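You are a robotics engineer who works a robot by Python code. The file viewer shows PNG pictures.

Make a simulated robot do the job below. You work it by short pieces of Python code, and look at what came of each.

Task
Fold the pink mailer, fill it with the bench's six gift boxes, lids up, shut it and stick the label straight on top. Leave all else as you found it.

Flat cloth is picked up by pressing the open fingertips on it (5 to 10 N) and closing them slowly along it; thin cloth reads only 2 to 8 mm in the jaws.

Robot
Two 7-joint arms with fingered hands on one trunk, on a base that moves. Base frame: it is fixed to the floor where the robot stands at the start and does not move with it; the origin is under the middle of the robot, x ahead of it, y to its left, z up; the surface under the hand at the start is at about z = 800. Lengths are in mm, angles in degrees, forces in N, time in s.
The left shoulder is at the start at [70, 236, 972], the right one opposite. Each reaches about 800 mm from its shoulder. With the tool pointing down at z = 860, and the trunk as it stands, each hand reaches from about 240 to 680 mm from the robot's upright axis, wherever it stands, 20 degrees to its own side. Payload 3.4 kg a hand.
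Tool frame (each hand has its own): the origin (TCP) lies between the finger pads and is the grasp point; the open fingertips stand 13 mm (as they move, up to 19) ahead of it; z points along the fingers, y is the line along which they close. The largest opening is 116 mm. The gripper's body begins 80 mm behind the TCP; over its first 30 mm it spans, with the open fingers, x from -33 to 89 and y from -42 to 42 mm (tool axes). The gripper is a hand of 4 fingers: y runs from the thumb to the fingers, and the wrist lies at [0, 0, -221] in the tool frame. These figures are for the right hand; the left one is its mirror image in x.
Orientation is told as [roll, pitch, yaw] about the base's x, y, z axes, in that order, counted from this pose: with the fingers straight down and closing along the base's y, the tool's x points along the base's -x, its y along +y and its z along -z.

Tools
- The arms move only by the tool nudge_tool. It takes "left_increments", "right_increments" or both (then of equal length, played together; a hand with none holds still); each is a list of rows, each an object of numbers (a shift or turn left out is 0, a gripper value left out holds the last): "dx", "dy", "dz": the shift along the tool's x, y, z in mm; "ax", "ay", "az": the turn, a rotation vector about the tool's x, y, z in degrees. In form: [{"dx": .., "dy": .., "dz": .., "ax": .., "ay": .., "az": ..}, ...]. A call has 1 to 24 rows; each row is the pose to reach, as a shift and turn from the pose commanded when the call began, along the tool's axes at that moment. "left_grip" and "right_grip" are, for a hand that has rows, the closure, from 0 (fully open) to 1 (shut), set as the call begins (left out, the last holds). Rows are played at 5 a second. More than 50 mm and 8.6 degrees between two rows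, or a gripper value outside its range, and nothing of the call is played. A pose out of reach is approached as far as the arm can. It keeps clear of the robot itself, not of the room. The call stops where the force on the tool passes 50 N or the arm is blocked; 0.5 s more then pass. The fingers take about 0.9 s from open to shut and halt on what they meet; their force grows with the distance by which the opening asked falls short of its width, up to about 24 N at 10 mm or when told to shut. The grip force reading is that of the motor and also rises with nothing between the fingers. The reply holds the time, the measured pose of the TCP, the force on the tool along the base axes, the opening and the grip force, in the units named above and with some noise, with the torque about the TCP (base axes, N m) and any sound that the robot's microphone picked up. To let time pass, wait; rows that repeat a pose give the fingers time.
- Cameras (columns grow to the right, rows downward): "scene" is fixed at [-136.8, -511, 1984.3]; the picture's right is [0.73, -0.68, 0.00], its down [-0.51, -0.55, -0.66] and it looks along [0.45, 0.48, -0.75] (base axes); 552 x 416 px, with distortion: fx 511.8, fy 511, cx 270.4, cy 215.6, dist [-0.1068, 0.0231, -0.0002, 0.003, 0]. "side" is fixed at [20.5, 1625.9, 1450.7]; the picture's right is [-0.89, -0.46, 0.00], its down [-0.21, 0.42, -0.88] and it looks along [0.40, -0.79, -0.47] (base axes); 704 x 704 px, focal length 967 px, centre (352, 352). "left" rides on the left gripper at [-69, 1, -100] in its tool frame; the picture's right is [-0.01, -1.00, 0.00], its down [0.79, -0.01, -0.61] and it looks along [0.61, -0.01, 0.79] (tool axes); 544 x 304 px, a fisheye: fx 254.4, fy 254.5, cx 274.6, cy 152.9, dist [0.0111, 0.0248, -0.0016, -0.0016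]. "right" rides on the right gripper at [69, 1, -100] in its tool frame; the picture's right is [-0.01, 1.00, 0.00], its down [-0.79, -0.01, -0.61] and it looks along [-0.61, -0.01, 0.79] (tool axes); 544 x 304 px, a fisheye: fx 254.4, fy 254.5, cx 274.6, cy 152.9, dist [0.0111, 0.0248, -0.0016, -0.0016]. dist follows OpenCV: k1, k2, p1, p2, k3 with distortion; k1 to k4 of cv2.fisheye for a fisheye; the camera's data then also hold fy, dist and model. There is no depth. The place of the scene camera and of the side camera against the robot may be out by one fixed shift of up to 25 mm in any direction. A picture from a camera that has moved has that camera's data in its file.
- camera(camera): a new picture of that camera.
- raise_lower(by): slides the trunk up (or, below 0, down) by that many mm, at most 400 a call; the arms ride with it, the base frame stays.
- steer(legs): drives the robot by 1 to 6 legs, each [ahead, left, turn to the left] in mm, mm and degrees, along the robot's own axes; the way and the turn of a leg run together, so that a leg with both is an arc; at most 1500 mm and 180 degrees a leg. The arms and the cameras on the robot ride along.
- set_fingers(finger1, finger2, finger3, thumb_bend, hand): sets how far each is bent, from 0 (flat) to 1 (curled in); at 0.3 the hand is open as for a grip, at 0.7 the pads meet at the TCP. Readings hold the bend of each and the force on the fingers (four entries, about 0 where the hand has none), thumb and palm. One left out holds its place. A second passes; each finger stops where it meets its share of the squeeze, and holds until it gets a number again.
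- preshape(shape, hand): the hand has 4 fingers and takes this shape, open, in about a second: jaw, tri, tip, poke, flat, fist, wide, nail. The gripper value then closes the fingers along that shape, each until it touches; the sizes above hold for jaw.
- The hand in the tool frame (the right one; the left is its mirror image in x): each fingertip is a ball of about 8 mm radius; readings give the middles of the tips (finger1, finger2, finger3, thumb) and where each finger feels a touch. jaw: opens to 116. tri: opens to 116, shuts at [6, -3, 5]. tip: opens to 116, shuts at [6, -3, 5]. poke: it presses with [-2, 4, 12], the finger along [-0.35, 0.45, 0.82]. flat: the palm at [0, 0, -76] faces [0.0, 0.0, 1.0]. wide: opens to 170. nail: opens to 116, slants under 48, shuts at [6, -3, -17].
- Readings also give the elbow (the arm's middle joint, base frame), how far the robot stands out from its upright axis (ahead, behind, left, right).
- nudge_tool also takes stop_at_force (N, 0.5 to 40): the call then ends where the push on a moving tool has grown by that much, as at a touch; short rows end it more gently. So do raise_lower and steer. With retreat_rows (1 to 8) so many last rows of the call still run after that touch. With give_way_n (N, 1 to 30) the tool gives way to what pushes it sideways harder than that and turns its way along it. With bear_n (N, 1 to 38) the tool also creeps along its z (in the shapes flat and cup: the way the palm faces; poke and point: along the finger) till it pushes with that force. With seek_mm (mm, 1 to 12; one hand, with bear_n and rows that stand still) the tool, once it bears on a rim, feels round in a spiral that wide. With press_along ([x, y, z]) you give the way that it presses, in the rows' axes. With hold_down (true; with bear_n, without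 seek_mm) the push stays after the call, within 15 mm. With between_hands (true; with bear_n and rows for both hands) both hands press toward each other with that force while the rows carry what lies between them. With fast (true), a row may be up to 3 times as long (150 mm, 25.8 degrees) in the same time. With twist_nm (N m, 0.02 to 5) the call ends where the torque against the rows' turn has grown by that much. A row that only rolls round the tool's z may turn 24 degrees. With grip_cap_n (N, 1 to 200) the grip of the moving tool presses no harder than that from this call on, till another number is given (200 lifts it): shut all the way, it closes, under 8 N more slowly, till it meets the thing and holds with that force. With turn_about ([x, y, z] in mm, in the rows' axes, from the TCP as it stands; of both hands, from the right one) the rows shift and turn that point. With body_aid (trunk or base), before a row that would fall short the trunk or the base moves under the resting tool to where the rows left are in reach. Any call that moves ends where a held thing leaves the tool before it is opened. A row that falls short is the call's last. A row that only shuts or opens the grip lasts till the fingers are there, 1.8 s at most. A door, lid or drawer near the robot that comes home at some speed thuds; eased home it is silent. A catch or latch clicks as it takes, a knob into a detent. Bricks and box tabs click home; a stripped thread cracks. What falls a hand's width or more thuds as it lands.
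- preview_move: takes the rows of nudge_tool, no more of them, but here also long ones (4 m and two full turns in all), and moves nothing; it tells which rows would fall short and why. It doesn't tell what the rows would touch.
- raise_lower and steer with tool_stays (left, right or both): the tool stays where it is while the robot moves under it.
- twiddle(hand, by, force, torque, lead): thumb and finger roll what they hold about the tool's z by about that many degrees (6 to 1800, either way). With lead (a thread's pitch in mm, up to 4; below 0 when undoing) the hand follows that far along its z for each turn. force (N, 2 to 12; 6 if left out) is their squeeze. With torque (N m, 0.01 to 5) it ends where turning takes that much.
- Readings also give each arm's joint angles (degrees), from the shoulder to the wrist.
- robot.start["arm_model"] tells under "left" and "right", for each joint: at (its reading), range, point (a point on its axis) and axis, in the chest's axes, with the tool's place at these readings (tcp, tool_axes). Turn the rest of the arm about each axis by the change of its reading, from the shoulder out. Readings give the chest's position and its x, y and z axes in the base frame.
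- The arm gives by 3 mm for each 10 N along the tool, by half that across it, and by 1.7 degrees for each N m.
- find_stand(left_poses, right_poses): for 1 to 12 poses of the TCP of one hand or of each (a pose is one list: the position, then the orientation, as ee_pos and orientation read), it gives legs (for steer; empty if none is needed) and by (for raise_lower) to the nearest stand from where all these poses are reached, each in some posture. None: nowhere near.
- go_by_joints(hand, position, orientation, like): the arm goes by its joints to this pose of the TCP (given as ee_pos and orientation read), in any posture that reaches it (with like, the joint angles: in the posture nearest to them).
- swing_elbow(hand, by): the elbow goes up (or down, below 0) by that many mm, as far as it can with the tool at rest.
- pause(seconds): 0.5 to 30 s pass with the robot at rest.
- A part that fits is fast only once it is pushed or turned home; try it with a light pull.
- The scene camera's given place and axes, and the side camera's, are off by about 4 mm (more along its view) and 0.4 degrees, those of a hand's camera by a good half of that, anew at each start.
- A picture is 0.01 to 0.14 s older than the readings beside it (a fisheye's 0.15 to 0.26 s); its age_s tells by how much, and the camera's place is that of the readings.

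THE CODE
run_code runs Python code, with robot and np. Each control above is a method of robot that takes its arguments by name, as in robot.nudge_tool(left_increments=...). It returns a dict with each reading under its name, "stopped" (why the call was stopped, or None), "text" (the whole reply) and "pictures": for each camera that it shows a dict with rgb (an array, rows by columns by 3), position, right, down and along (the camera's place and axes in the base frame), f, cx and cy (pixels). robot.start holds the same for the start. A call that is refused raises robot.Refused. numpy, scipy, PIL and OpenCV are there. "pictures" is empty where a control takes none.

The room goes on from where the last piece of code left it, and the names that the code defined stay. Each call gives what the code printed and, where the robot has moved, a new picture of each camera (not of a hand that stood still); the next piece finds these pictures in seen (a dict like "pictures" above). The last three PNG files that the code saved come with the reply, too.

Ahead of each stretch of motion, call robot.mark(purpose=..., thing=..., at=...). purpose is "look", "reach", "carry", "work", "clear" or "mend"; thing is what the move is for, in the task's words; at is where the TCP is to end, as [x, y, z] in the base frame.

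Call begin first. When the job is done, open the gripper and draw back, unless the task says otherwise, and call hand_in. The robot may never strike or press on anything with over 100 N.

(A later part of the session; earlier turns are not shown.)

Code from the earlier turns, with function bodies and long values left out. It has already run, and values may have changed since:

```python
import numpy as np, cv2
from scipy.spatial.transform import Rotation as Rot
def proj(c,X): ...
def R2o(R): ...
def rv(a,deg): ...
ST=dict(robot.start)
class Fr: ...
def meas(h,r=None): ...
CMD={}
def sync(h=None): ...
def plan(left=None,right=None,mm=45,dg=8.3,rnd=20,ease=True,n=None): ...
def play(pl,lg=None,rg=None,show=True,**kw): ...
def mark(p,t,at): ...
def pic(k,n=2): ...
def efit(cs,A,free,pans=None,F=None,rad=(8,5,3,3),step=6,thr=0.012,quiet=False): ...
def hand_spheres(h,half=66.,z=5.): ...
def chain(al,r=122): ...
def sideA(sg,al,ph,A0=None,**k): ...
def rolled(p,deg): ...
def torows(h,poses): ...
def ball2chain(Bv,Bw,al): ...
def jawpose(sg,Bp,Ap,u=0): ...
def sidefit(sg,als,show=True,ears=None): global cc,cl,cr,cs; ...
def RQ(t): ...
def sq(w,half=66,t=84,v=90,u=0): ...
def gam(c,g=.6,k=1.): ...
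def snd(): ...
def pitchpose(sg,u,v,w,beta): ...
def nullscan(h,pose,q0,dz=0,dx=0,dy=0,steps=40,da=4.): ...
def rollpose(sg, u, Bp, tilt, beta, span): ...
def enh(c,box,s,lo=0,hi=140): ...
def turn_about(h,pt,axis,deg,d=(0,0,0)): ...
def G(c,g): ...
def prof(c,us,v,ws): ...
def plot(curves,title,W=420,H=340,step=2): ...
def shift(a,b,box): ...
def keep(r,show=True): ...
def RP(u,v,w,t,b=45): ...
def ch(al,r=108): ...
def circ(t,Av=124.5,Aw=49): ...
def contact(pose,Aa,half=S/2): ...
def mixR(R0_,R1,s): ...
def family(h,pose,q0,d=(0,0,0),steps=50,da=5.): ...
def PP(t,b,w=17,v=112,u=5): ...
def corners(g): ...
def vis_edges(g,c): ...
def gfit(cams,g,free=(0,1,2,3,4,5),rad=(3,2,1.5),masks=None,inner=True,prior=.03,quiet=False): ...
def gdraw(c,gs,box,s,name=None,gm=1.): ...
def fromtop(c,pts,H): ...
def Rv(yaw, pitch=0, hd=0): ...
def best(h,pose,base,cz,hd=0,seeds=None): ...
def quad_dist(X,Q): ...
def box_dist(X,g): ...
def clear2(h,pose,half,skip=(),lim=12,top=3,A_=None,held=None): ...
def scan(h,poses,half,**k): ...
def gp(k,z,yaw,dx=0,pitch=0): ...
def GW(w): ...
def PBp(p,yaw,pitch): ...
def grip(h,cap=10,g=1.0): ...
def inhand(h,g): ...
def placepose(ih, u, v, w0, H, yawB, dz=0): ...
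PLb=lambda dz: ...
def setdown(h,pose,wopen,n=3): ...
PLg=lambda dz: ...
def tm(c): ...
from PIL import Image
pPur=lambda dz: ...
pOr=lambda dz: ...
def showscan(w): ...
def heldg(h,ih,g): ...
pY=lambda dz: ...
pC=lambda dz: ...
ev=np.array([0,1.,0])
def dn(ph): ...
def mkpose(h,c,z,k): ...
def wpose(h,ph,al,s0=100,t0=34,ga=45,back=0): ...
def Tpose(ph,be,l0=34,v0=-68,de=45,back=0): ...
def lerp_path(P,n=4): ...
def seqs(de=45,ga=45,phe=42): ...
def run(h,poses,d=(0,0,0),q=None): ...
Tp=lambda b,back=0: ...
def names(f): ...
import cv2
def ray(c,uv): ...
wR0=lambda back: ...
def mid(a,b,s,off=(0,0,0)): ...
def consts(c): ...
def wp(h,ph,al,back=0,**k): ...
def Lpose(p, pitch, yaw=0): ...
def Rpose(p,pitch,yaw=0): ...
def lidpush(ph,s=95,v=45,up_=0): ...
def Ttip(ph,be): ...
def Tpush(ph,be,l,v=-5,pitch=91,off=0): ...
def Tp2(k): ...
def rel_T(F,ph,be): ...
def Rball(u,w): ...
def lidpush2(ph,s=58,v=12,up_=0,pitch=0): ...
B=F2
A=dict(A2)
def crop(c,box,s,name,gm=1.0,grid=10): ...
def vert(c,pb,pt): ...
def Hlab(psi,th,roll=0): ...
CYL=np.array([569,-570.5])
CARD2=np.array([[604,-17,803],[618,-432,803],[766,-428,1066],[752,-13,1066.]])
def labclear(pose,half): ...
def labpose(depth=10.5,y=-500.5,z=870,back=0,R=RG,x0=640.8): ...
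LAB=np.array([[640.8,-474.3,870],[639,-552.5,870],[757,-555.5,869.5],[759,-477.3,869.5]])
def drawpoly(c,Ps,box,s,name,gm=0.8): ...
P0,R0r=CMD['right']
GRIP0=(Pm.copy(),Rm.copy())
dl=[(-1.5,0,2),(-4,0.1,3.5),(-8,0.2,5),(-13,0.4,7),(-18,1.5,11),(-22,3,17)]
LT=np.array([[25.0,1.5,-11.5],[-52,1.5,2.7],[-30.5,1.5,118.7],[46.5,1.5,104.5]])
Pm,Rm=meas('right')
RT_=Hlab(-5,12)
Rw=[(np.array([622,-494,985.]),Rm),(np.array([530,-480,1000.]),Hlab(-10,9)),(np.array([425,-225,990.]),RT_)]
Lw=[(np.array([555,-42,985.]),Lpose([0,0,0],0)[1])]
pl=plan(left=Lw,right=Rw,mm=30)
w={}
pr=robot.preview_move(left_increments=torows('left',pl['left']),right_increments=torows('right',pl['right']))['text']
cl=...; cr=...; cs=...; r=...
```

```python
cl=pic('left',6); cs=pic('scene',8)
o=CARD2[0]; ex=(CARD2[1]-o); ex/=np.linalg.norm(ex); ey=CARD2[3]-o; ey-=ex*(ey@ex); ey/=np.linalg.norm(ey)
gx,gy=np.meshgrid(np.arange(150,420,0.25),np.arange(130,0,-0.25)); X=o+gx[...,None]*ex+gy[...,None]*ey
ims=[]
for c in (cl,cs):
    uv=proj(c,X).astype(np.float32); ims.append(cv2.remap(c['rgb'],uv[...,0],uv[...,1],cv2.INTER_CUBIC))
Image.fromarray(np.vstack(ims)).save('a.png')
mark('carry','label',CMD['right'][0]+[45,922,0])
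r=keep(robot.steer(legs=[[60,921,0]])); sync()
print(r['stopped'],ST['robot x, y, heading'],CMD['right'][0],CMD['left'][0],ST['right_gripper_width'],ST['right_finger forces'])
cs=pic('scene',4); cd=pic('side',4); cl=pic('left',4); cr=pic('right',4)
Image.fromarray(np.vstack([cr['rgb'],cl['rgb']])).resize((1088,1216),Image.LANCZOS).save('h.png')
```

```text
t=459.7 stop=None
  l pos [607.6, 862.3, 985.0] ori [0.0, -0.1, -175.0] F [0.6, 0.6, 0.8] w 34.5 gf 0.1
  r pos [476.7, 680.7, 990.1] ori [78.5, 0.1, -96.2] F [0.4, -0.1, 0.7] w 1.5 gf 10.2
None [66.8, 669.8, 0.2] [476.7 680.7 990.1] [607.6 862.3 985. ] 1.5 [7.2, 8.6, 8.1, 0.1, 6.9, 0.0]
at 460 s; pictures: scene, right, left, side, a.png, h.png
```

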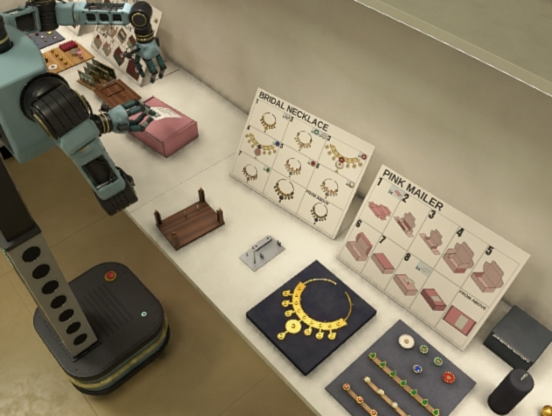

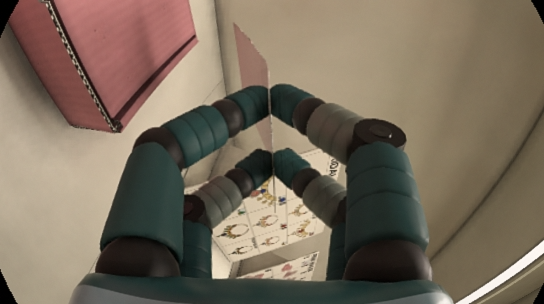

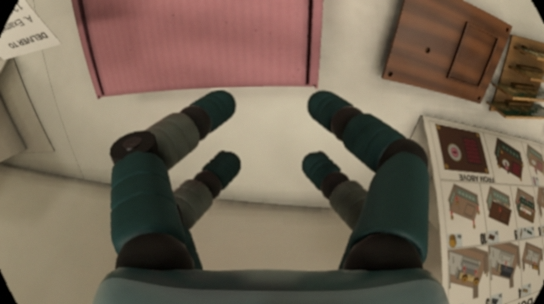

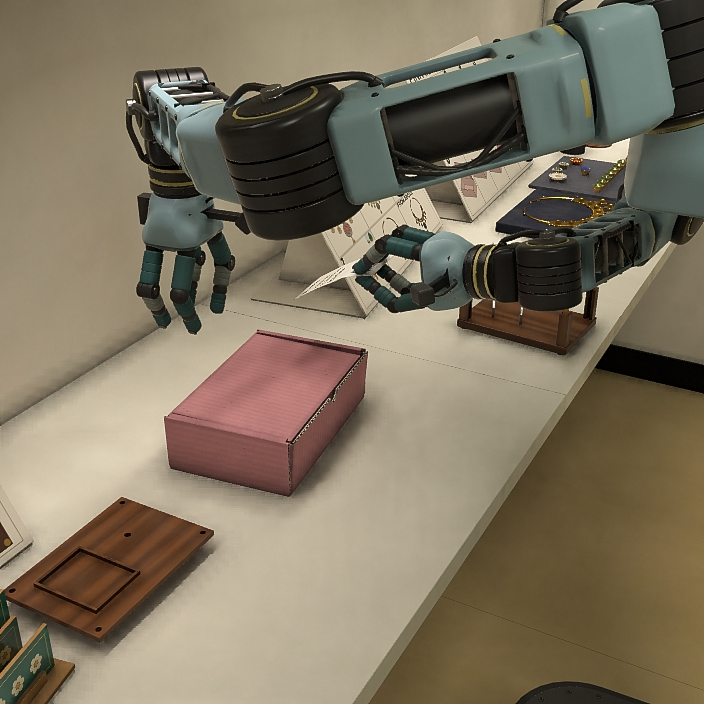

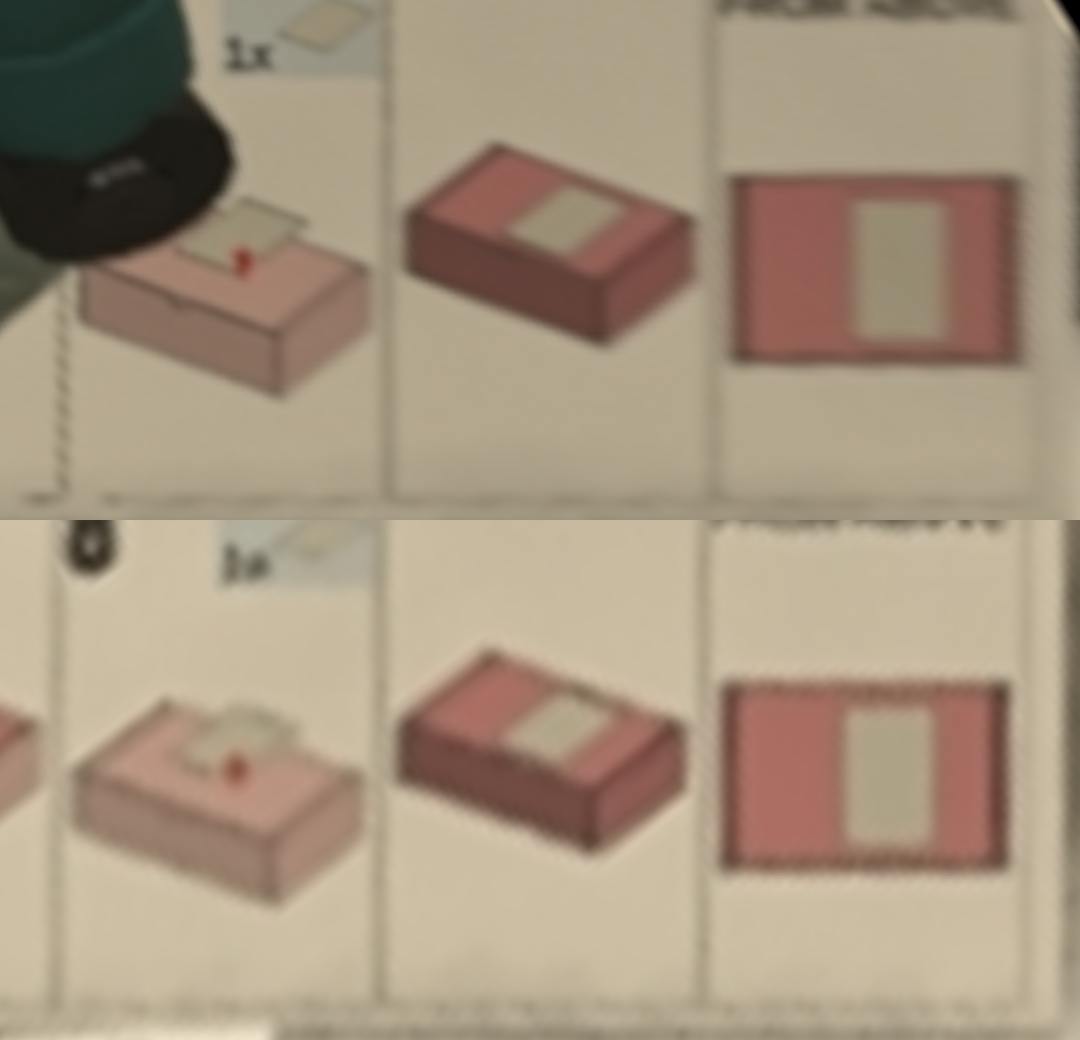

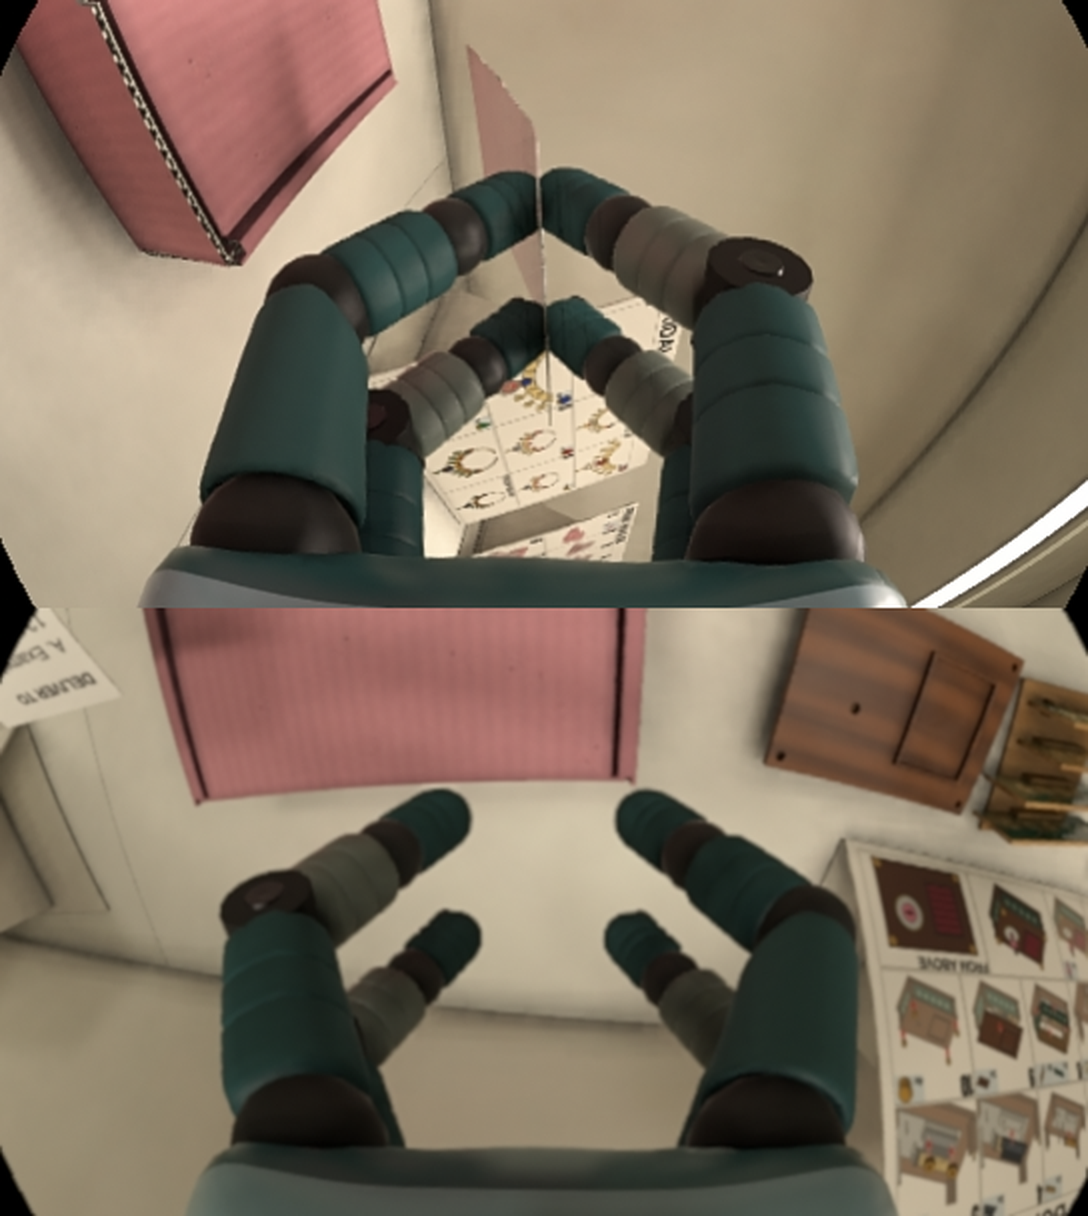

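```python
cs=pic('scene',10); cd=pic('side',8)
F2,A2=efit([cs,cd,cl,cr],A,['x','y','yaw','lid'],pans=['oL','oR','lid','F'],F=B,rad=(4,3,2)); print(B.l(F2.o),F2.yaw,180-A2['K']-A2['lid'])
for c in (cl,cr): 
    F3,A3=efit([c],A2,['x','y','yaw'],pans=['sL','sR','lid','F'],F=F2,rad=(4,3,2)); print(B.l(F3.o),F3.yaw)
im1=crop(cd,(285,240,400,320),9,'a.png'); im2=crop(cs,(125,90,190,135),14,'b.png'); 
im3=crop(cl,(0,0,90,75),7,'c.png'); im4=crop(cr,(215,10,305,225),3,'d.png',grid=20)
H_=max(im3.shape[0],im4.shape[0]); pad=lambda im: np.pad(im,((0,H_-im.shape[0]),(0,0),(0,0)))
Image.fromarray(np.hstack([pad(im3),pad(im4)])).save('c.png'); Image.fromarray(im2).save('b.png'); Image.fromarray(im1).save('a.png')
```

```text
fit {'x': 558.3, 'y': 782.4, 'yaw': 5.3, 'lid': 92.7} n [122, 219, 66, 70] med 0.51
[-1.4583518  -1.70802359  0.        ] 5.275912622538699 -1.562575674947695
fit {'x': 557.0, 'y': 782.0, 'yaw': 5.8} n [87] med 0.25
[-2.71683438 -1.98410792  0.        ] 5.8045582273502925
fit {'x': 557.7, 'y': 781.2, 'yaw': 5.6} n [94] med 0.3
[-2.16862641 -2.89480975  0.        ] 5.6352116689106415
at 460 s; pictures: c.png, b.png, a.png
```

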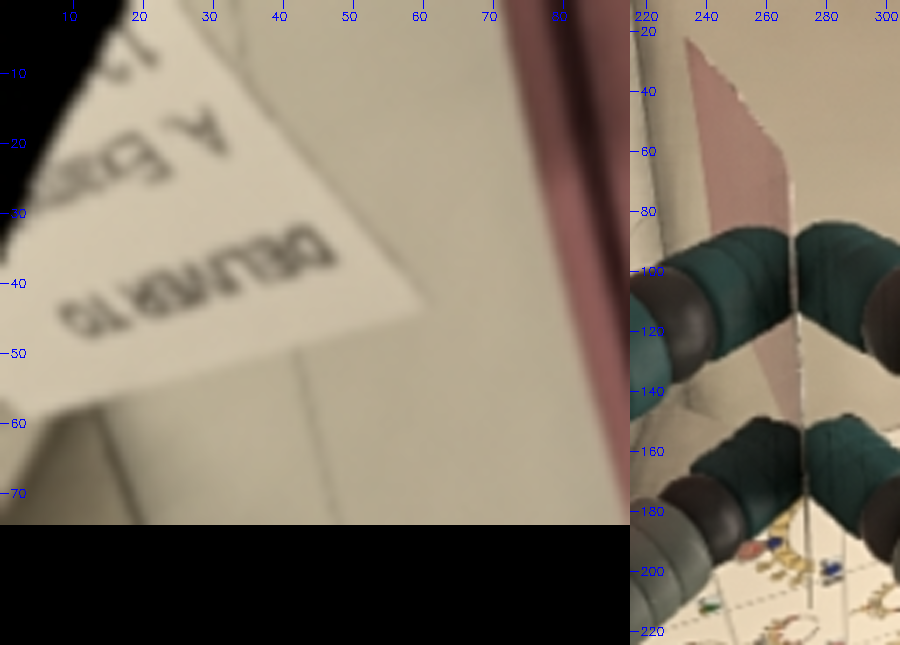

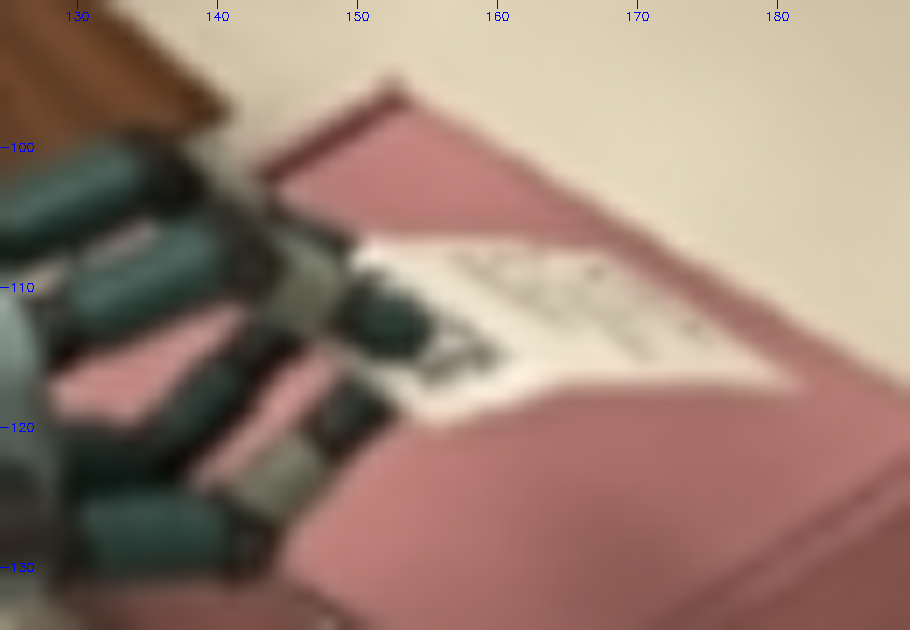

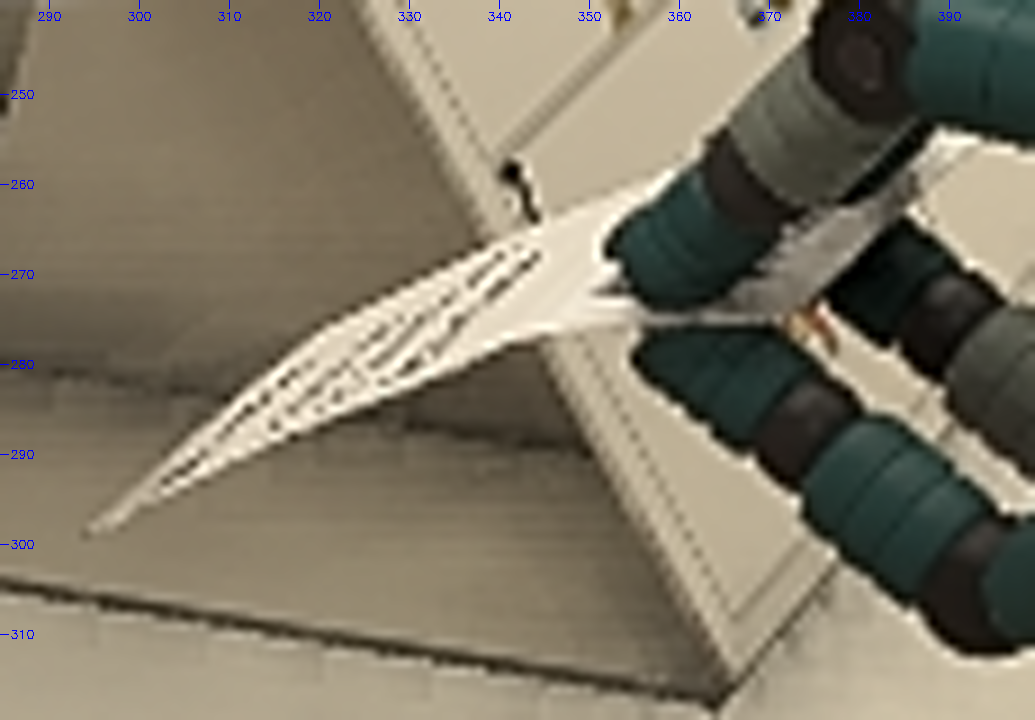

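```python
from scipy.optimize import least_squares
LW,LL=76.,114.
def labmodel(p,droop=None):
    x0,y0,z0,yaw,a,dl,pit,rol=p[:8]; dl=dl if droop is None else droop
    c,s=np.cos(np.radians(dl)),np.sin(np.radians(dl))
    # label frame: x left, y up, z along; origin in the middle of the near edge
    Q=np.array([[LW/2,0,0],[-LW/2,0,0],[-LW/2,0,a],[-LW/2,-(LL-a)*s,a+(LL-a)*c],[LW/2,-(LL-a)*s,a+(LL-a)*c],[LW/2,0,a]])
    R=rv((0,1,0),yaw)@rv((1,0,0),pit)@rv((0,0,1),rol); return Q@R.T+[x0,y0,z0],R
P,R=meas('right')
obs=[(cr,4,(233.3,22.3),1),(cr,5,(267,63),0.5),(cr,1,(274.7,212),1),(cl,4,(60.8,42.5),0.7),(cl,3,(5,59),0.4),(cd,4,(293.8,299.3),1),(cd,3,(320,276.3),.7),(cd,0,(372,275),.7),(cd,5,(343,277),.4),(cd,1,(392,256),.4),(cs,4,(168.5,107.3),1),(cs,3,(182,117.3),1),(cs,1,(155.3,120.3),1),(cs,2,(164,117),.7)]
def resid(p):
    X=labmodel(p)[0]@R.T+P; out=[]
    for c,i,uv,w in obs:
        sh=p[8:11] if (c is cd or c is cs) else (p[11:14] if c is cl else 0)
        out+=list(w*(proj(c,X[i]+sh)-uv))
    return np.r_[out,p[8:11]/2.5,p[11:14]/2.5,p[6:8]/2,(p[1]-1)/1]
sol=least_squares(resid,np.r_[-13,1.5,-4.5,10.5,38,20,0,0,np.zeros(6)],loss='soft_l1'); LP=sol.x
print(LP.round(1)); print(resid(LP)[:28].reshape(-1,2).round(1).tolist()); print(labmodel(LP)[0].round(1))
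```

```text
[-13.    1.5  -9.4   9.8  37.4  19.6   0.7  -1.6   1.8   0.9   0.8   0.3
   0.7  -1.2]
[[-0.1, -0.2], [0.2, 0.2], [-0.4, -0.2], [0.1, 0.2], [-1.1, -0.4], [-0.3, -0.2], [0.2, 0.2], [0.1, 0.6], [-0.0, 0.0], [1.6, -1.0], [-0.9, 0.4], [0.4, 0.2], [0.0, 0.0], [0.6, -0.1]]
[[ 24.4   0.5 -15.9]
 [-50.4   2.6  -2.9]
 [-44.1   2.2  33.9]
 [-32.6 -24.5 104.8]
 [ 42.3 -26.6  91.9]
 [ 30.8   0.   21. ]]
at 460 s; pictures: none, as the robot has not moved
```

```python
B=Fr(557.4,781.7,5.75); B.o[2]=800; A=dict(A2); A['lid']=180-A['K']+1.0
LV=-20.3; UF=57.0
def lidw(u): return 71.25-(75.8-u)*np.tan(np.radians(1.0))
def labhand(th,slope,lift=0,du=0,dv=0,dyaw=0):
    Rlt=labmodel(LP)[1]; a=LP[4]; t,s=np.radians([th,slope])
    far=np.array([UF+du,LV+dv,lidw(UF)+0.3+lift]); Rz=rv((0,0,1),dyaw)
    z=Rz@np.array([np.cos(t),0,-np.sin(t)]); x=Rz@ev; Rwl=np.c_[x,np.cross(z,x),z]
    hg=far+(LL-a)*(Rz@np.array([-np.cos(s),0,np.sin(s)])); o=hg-a*z
    R=Rwl@Rlt.T; return (B.w(o-R@LP[:3]),B.R@R)
PH=labhand(20,38,lift=12); PE=labhand(42,3.2)
print(B.l(PH[0]),B.l(PE[0]),R2o(PE[1]))
print(clear2('right',PE,6,lim=15,top=8))
P0,R0r=CMD['right']
Rw=[(B.w(np.array([-55,-40,175.])),mixR(R0r,PH[1],0.7)),PH]
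Lw=[Lpose([72,20,165],2),Lpose([70,LV,135],2)]
def hh2(pl_,pr_,hl=25,hr=8):
    Sl,Nl=hand_spheres('left',hl); Sr,Nr=hand_spheres('right',hr)
    Xl=Sl[:,:3]@pl_[1].T+pl_[0]; Xr=Sr[:,:3]@pr_[1].T+pr_[0]; D=np.linalg.norm(Xl[:,None]-Xr[None],axis=2)-Sl[:,3][:,None]-Sr[:,3][None]; i,j=np.unravel_index(D.argmin(),D.shape); return round(D.min(),1),Nl[i],Nr[j]
pl=plan(left=Lw,right=Rw,mm=22)
print([hh2(a,b) for a,b in zip(pl['left'],pl['right'])][-4:], hh2(Lw[-1],PE), hh2(lidpush2(-1,s=30,v=LV,pitch=4),PE,hr=20))
pr=robot.preview_move(left_increments=torows('left',pl['left']+[lidpush2(-1,s=30,v=LV,pitch=4)]),right_increments=torows('right',pl['right']+[PE]))['text']; print(pr[:120])
```

```text
[-28.07321155  -9.03870762 138.21575913] [-39.46555229  -9.03870762  92.00638573] [ 48.94560714  -5.27992074 -92.69608358]
[(-0.3, 'F', 'th_6'), (1.8, 'T', 'th_5'), (1.8, 'lid', 'th_5')]
[(np.float64(49.2), 'cam', 'f1_7'), (np.float64(36.2), 'cam', 'f1_7'), (np.float64(34.2), 'cam', 'f1_7'), (np.float64(31.3), 'cam', 'f2_7')] (np.float64(61.2), 'th_3', 'f1_7') (np.float64(5.6), 'cam', 'f2_7')
every row is in reach
left fingertips at the last pose, as now bent (base frame): [[608.0, 742.0, 881.0], [646.0, 746.0,
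at 460 s; pictures: scene, side
```

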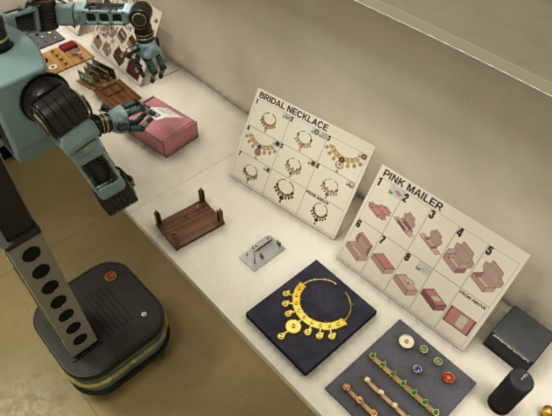

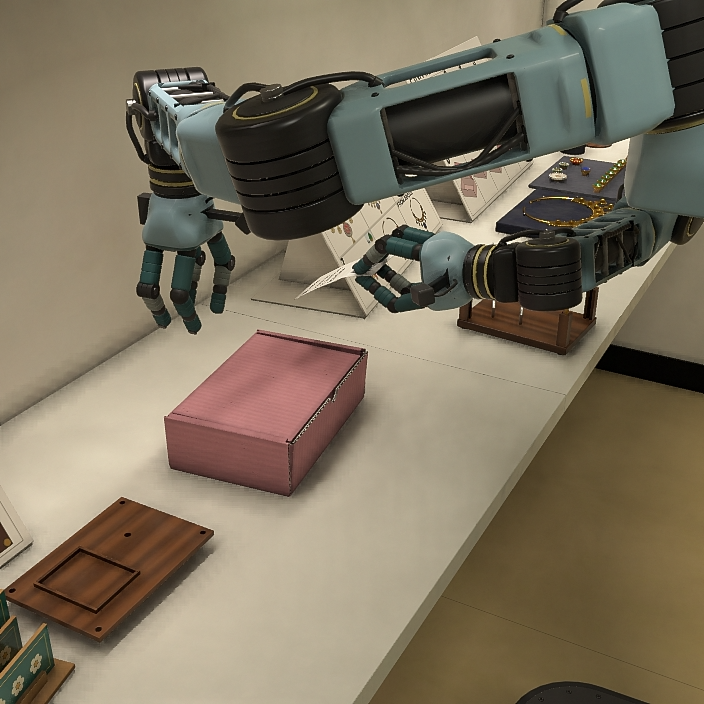

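```python
mark('carry','label over the lid',PH[0])
r=play(pl,show=False); sync()
print(r['stopped'],(B.R.T@(CMD['right'][0]-PH[0])).round(1),np.degrees(Rot.from_matrix(B.R.T@CMD['right'][1]@PH[1].T@B.R).as_rotvec()).round(1),B.l(CMD['left'][0]).round(1),ST['right_finger forces'])
cs=pic('scene',4); cd=pic('side',4); cl=pic('left',4); cr=pic('right',4)
P,R=meas('right'); Xl=labmodel(LP,18)[0]@R.T+P; print(np.array([B.l(x) for x in Xl]).round(1))
TGT=np.array([B.w(np.array([u,LV+v,lidw(u)])) for u,v in ((-57,38),(-57,-38),(57,-38),(57,38))])
LID=np.array([B.w(np.array([u,v,71.25])) for u,v in ((-74,117),(-74,-117),(77,-117),(77,117))])
drawpoly(cl,[Xl,TGT,LID],(60,0,544,200),2.5,'a.png'); drawpoly(cr,[Xl,TGT,LID],(60,0,330,240),4,'b.png'); drawpoly(cd,[Xl,TGT,LID],(150,280,400,500),4,'c.png')
```

```text
None [-0.3  2.2  1.4] [ 0.   0.3 -0.1] [ 70.4 -20.6 134.8] [6.2, 9.4, 8.9, 0.0, 6.3, 0.0]
[[-38.7  20.  144.6]
 [-38.8 -56.  144.6]
 [ -3.7 -56.1 131.6]
 [ 56.4 -56.1  84.1]
 [ 56.5  19.9  84.1]
 [ -3.6  19.9 131.6]]
at 462 s; pictures: scene, right, left, side, a.png, b.png, c.png
```

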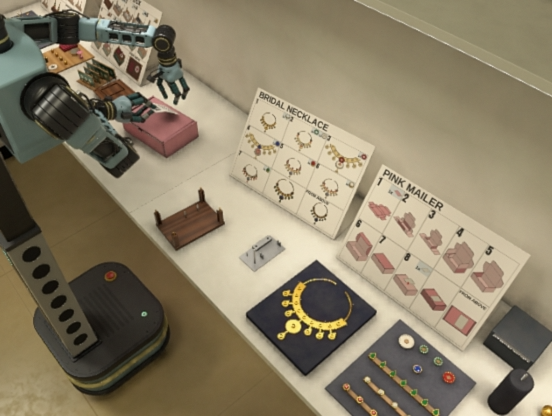

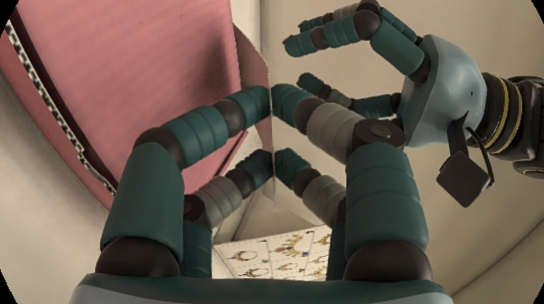

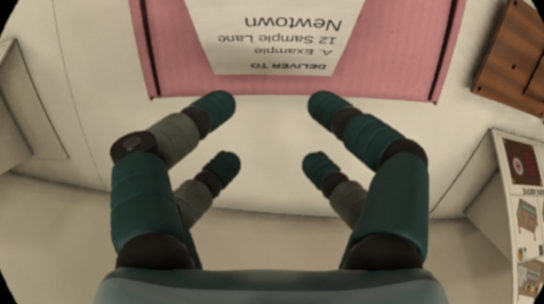

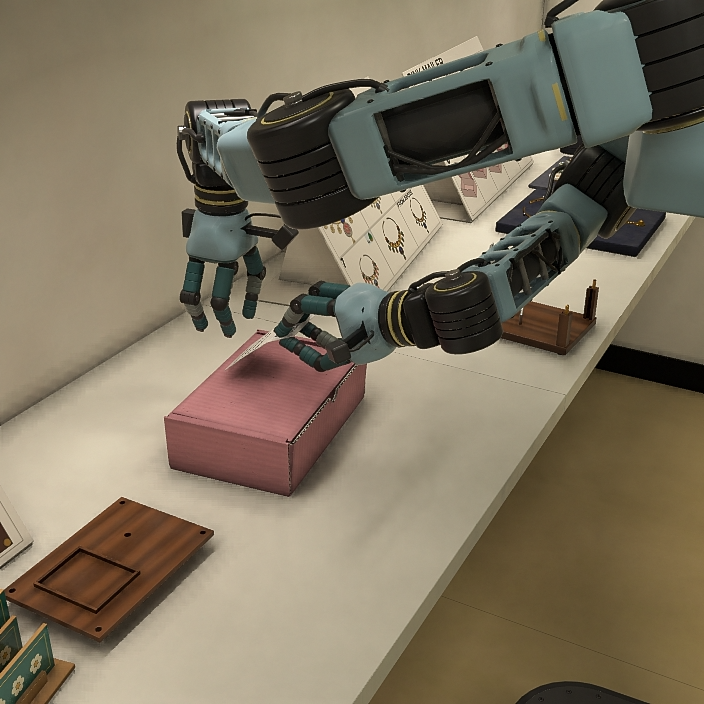

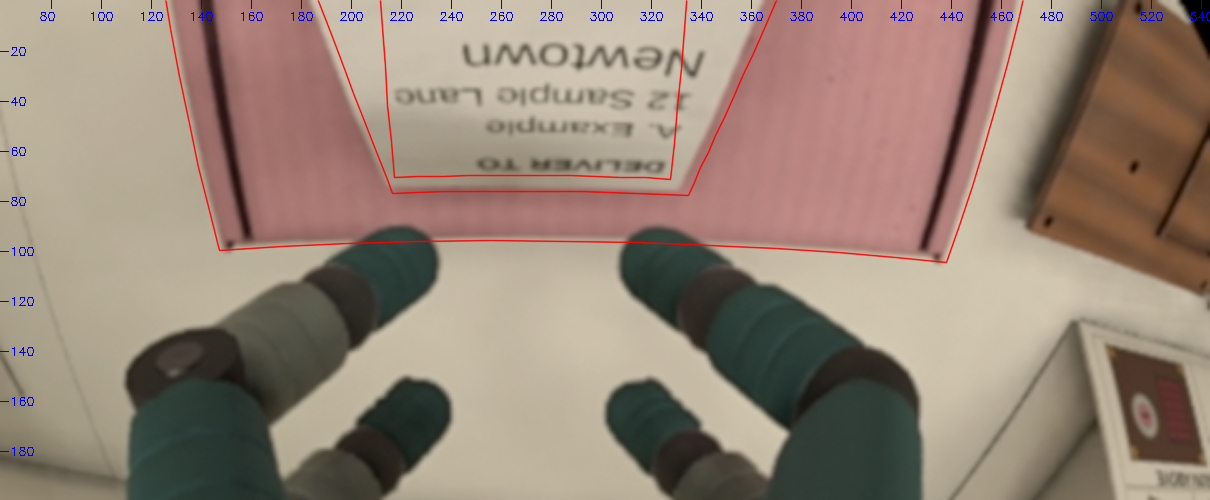

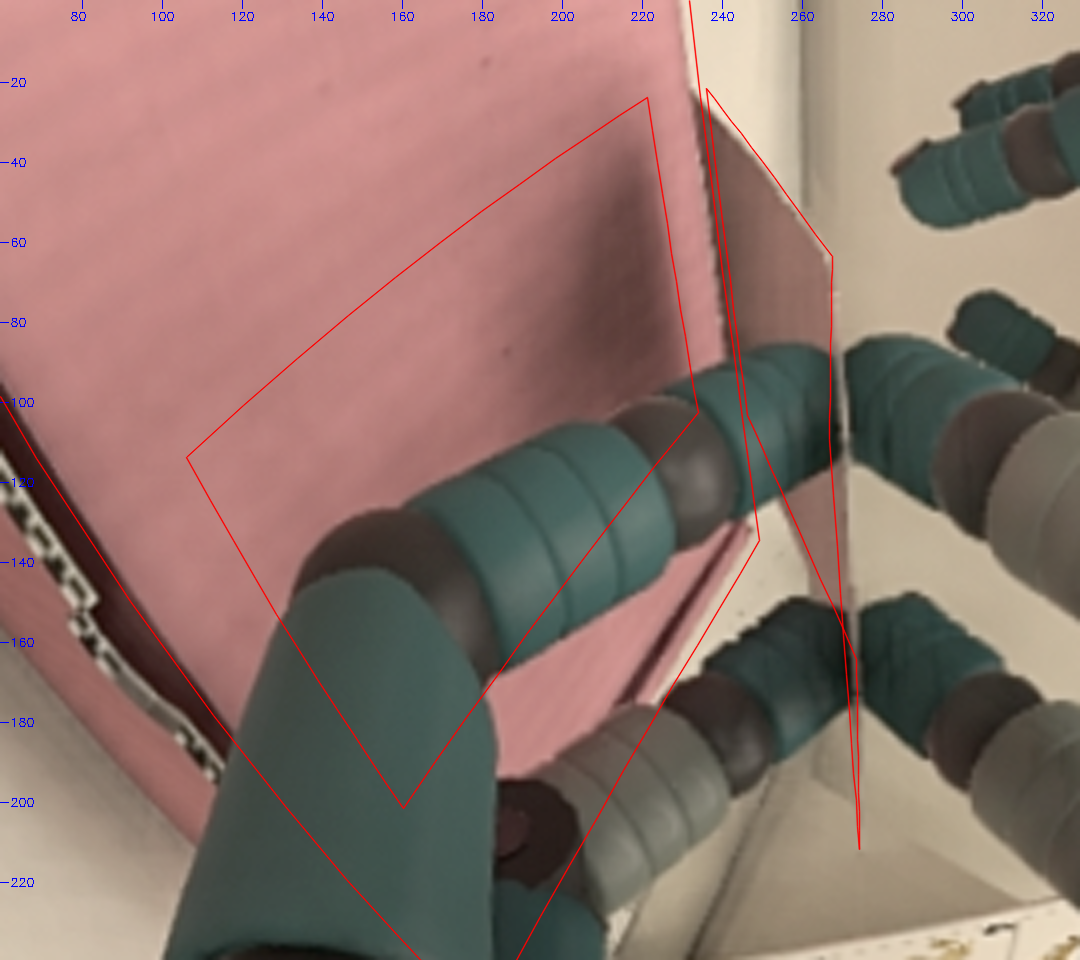

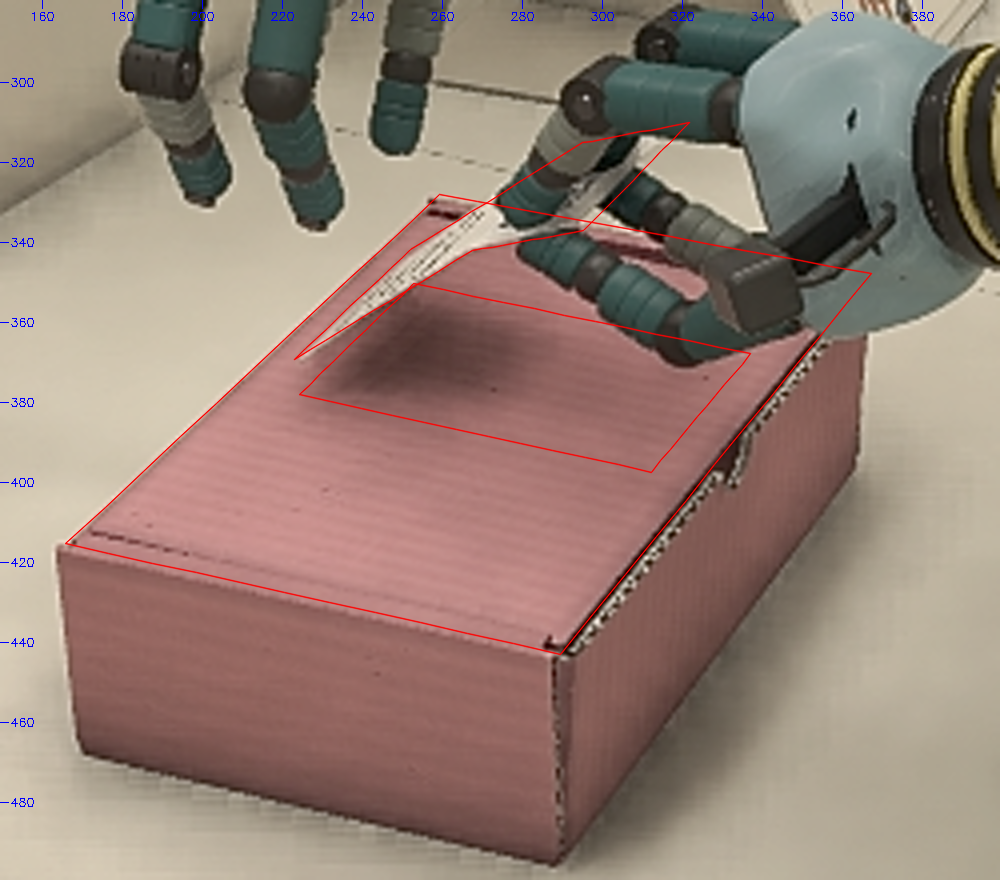

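```python
cs=pic('side',2); cr=pic('right',2); cl=pic('left',2); cc=pic('scene',2)
print(type(cs), cs.keys())
pr=meas('right'); Q=labmodel(LP)[0]@pr[1].T+pr[0]
print(np.round([B.l(q) if hasattr(B,'l') else q for q in Q],1))
print(dir(B))
drawpoly(cl,[Q,TGT,LID],(0,0,544,304),2,'l.png')
drawpoly(cr,[Q,TGT,LID],(0,0,544,304),2,'r.png')
uv=proj(cs,Q); print(uv.round())
x0,y0=(uv.mean(0)-[110,110]).astype(int)
drawpoly(cs,[Q,TGT,LID],(x0,y0,x0+240,y0+240),4,'s.png')
```

```text
<class 'dict'> dict_keys(['position', 'right', 'down', 'along', 'f', 'cx', 'cy', 'age_s', 'rgb'])
[[-38.7  20.  144.6]
 [-38.8 -56.  144.6]
 [ -3.7 -56.1 131.6]
 [ 55.  -56.1  82.4]
 [ 55.1  19.9  82.5]
 [ -3.6  19.9 131.6]]
['R', '__class__', '__delattr__', '__dict__', '__dir__', '__doc__', '__eq__', '__firstlineno__', '__format__', '__ge__', '__getattribute__', '__getstate__', '__gt__', '__hash__', '__init__', '__init_subclass__', '__le__', '__lt__', '__module__', '__ne__', '__new__', '__reduce__', '__reduce_ex__', '__repr__', '__setattr__', '__sizeof__', '__static_attributes__', '__str__', '__subclasshook__', '__weakref__', 'cam', 'l', 'o', 'w', 'yaw']
[[295. 337.]
 [322. 310.]
 [295. 315.]
 [253. 343.]
 [224. 371.]
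 [267. 342.]]
at 462 s; pictures: l.png, r.png, s.png
```

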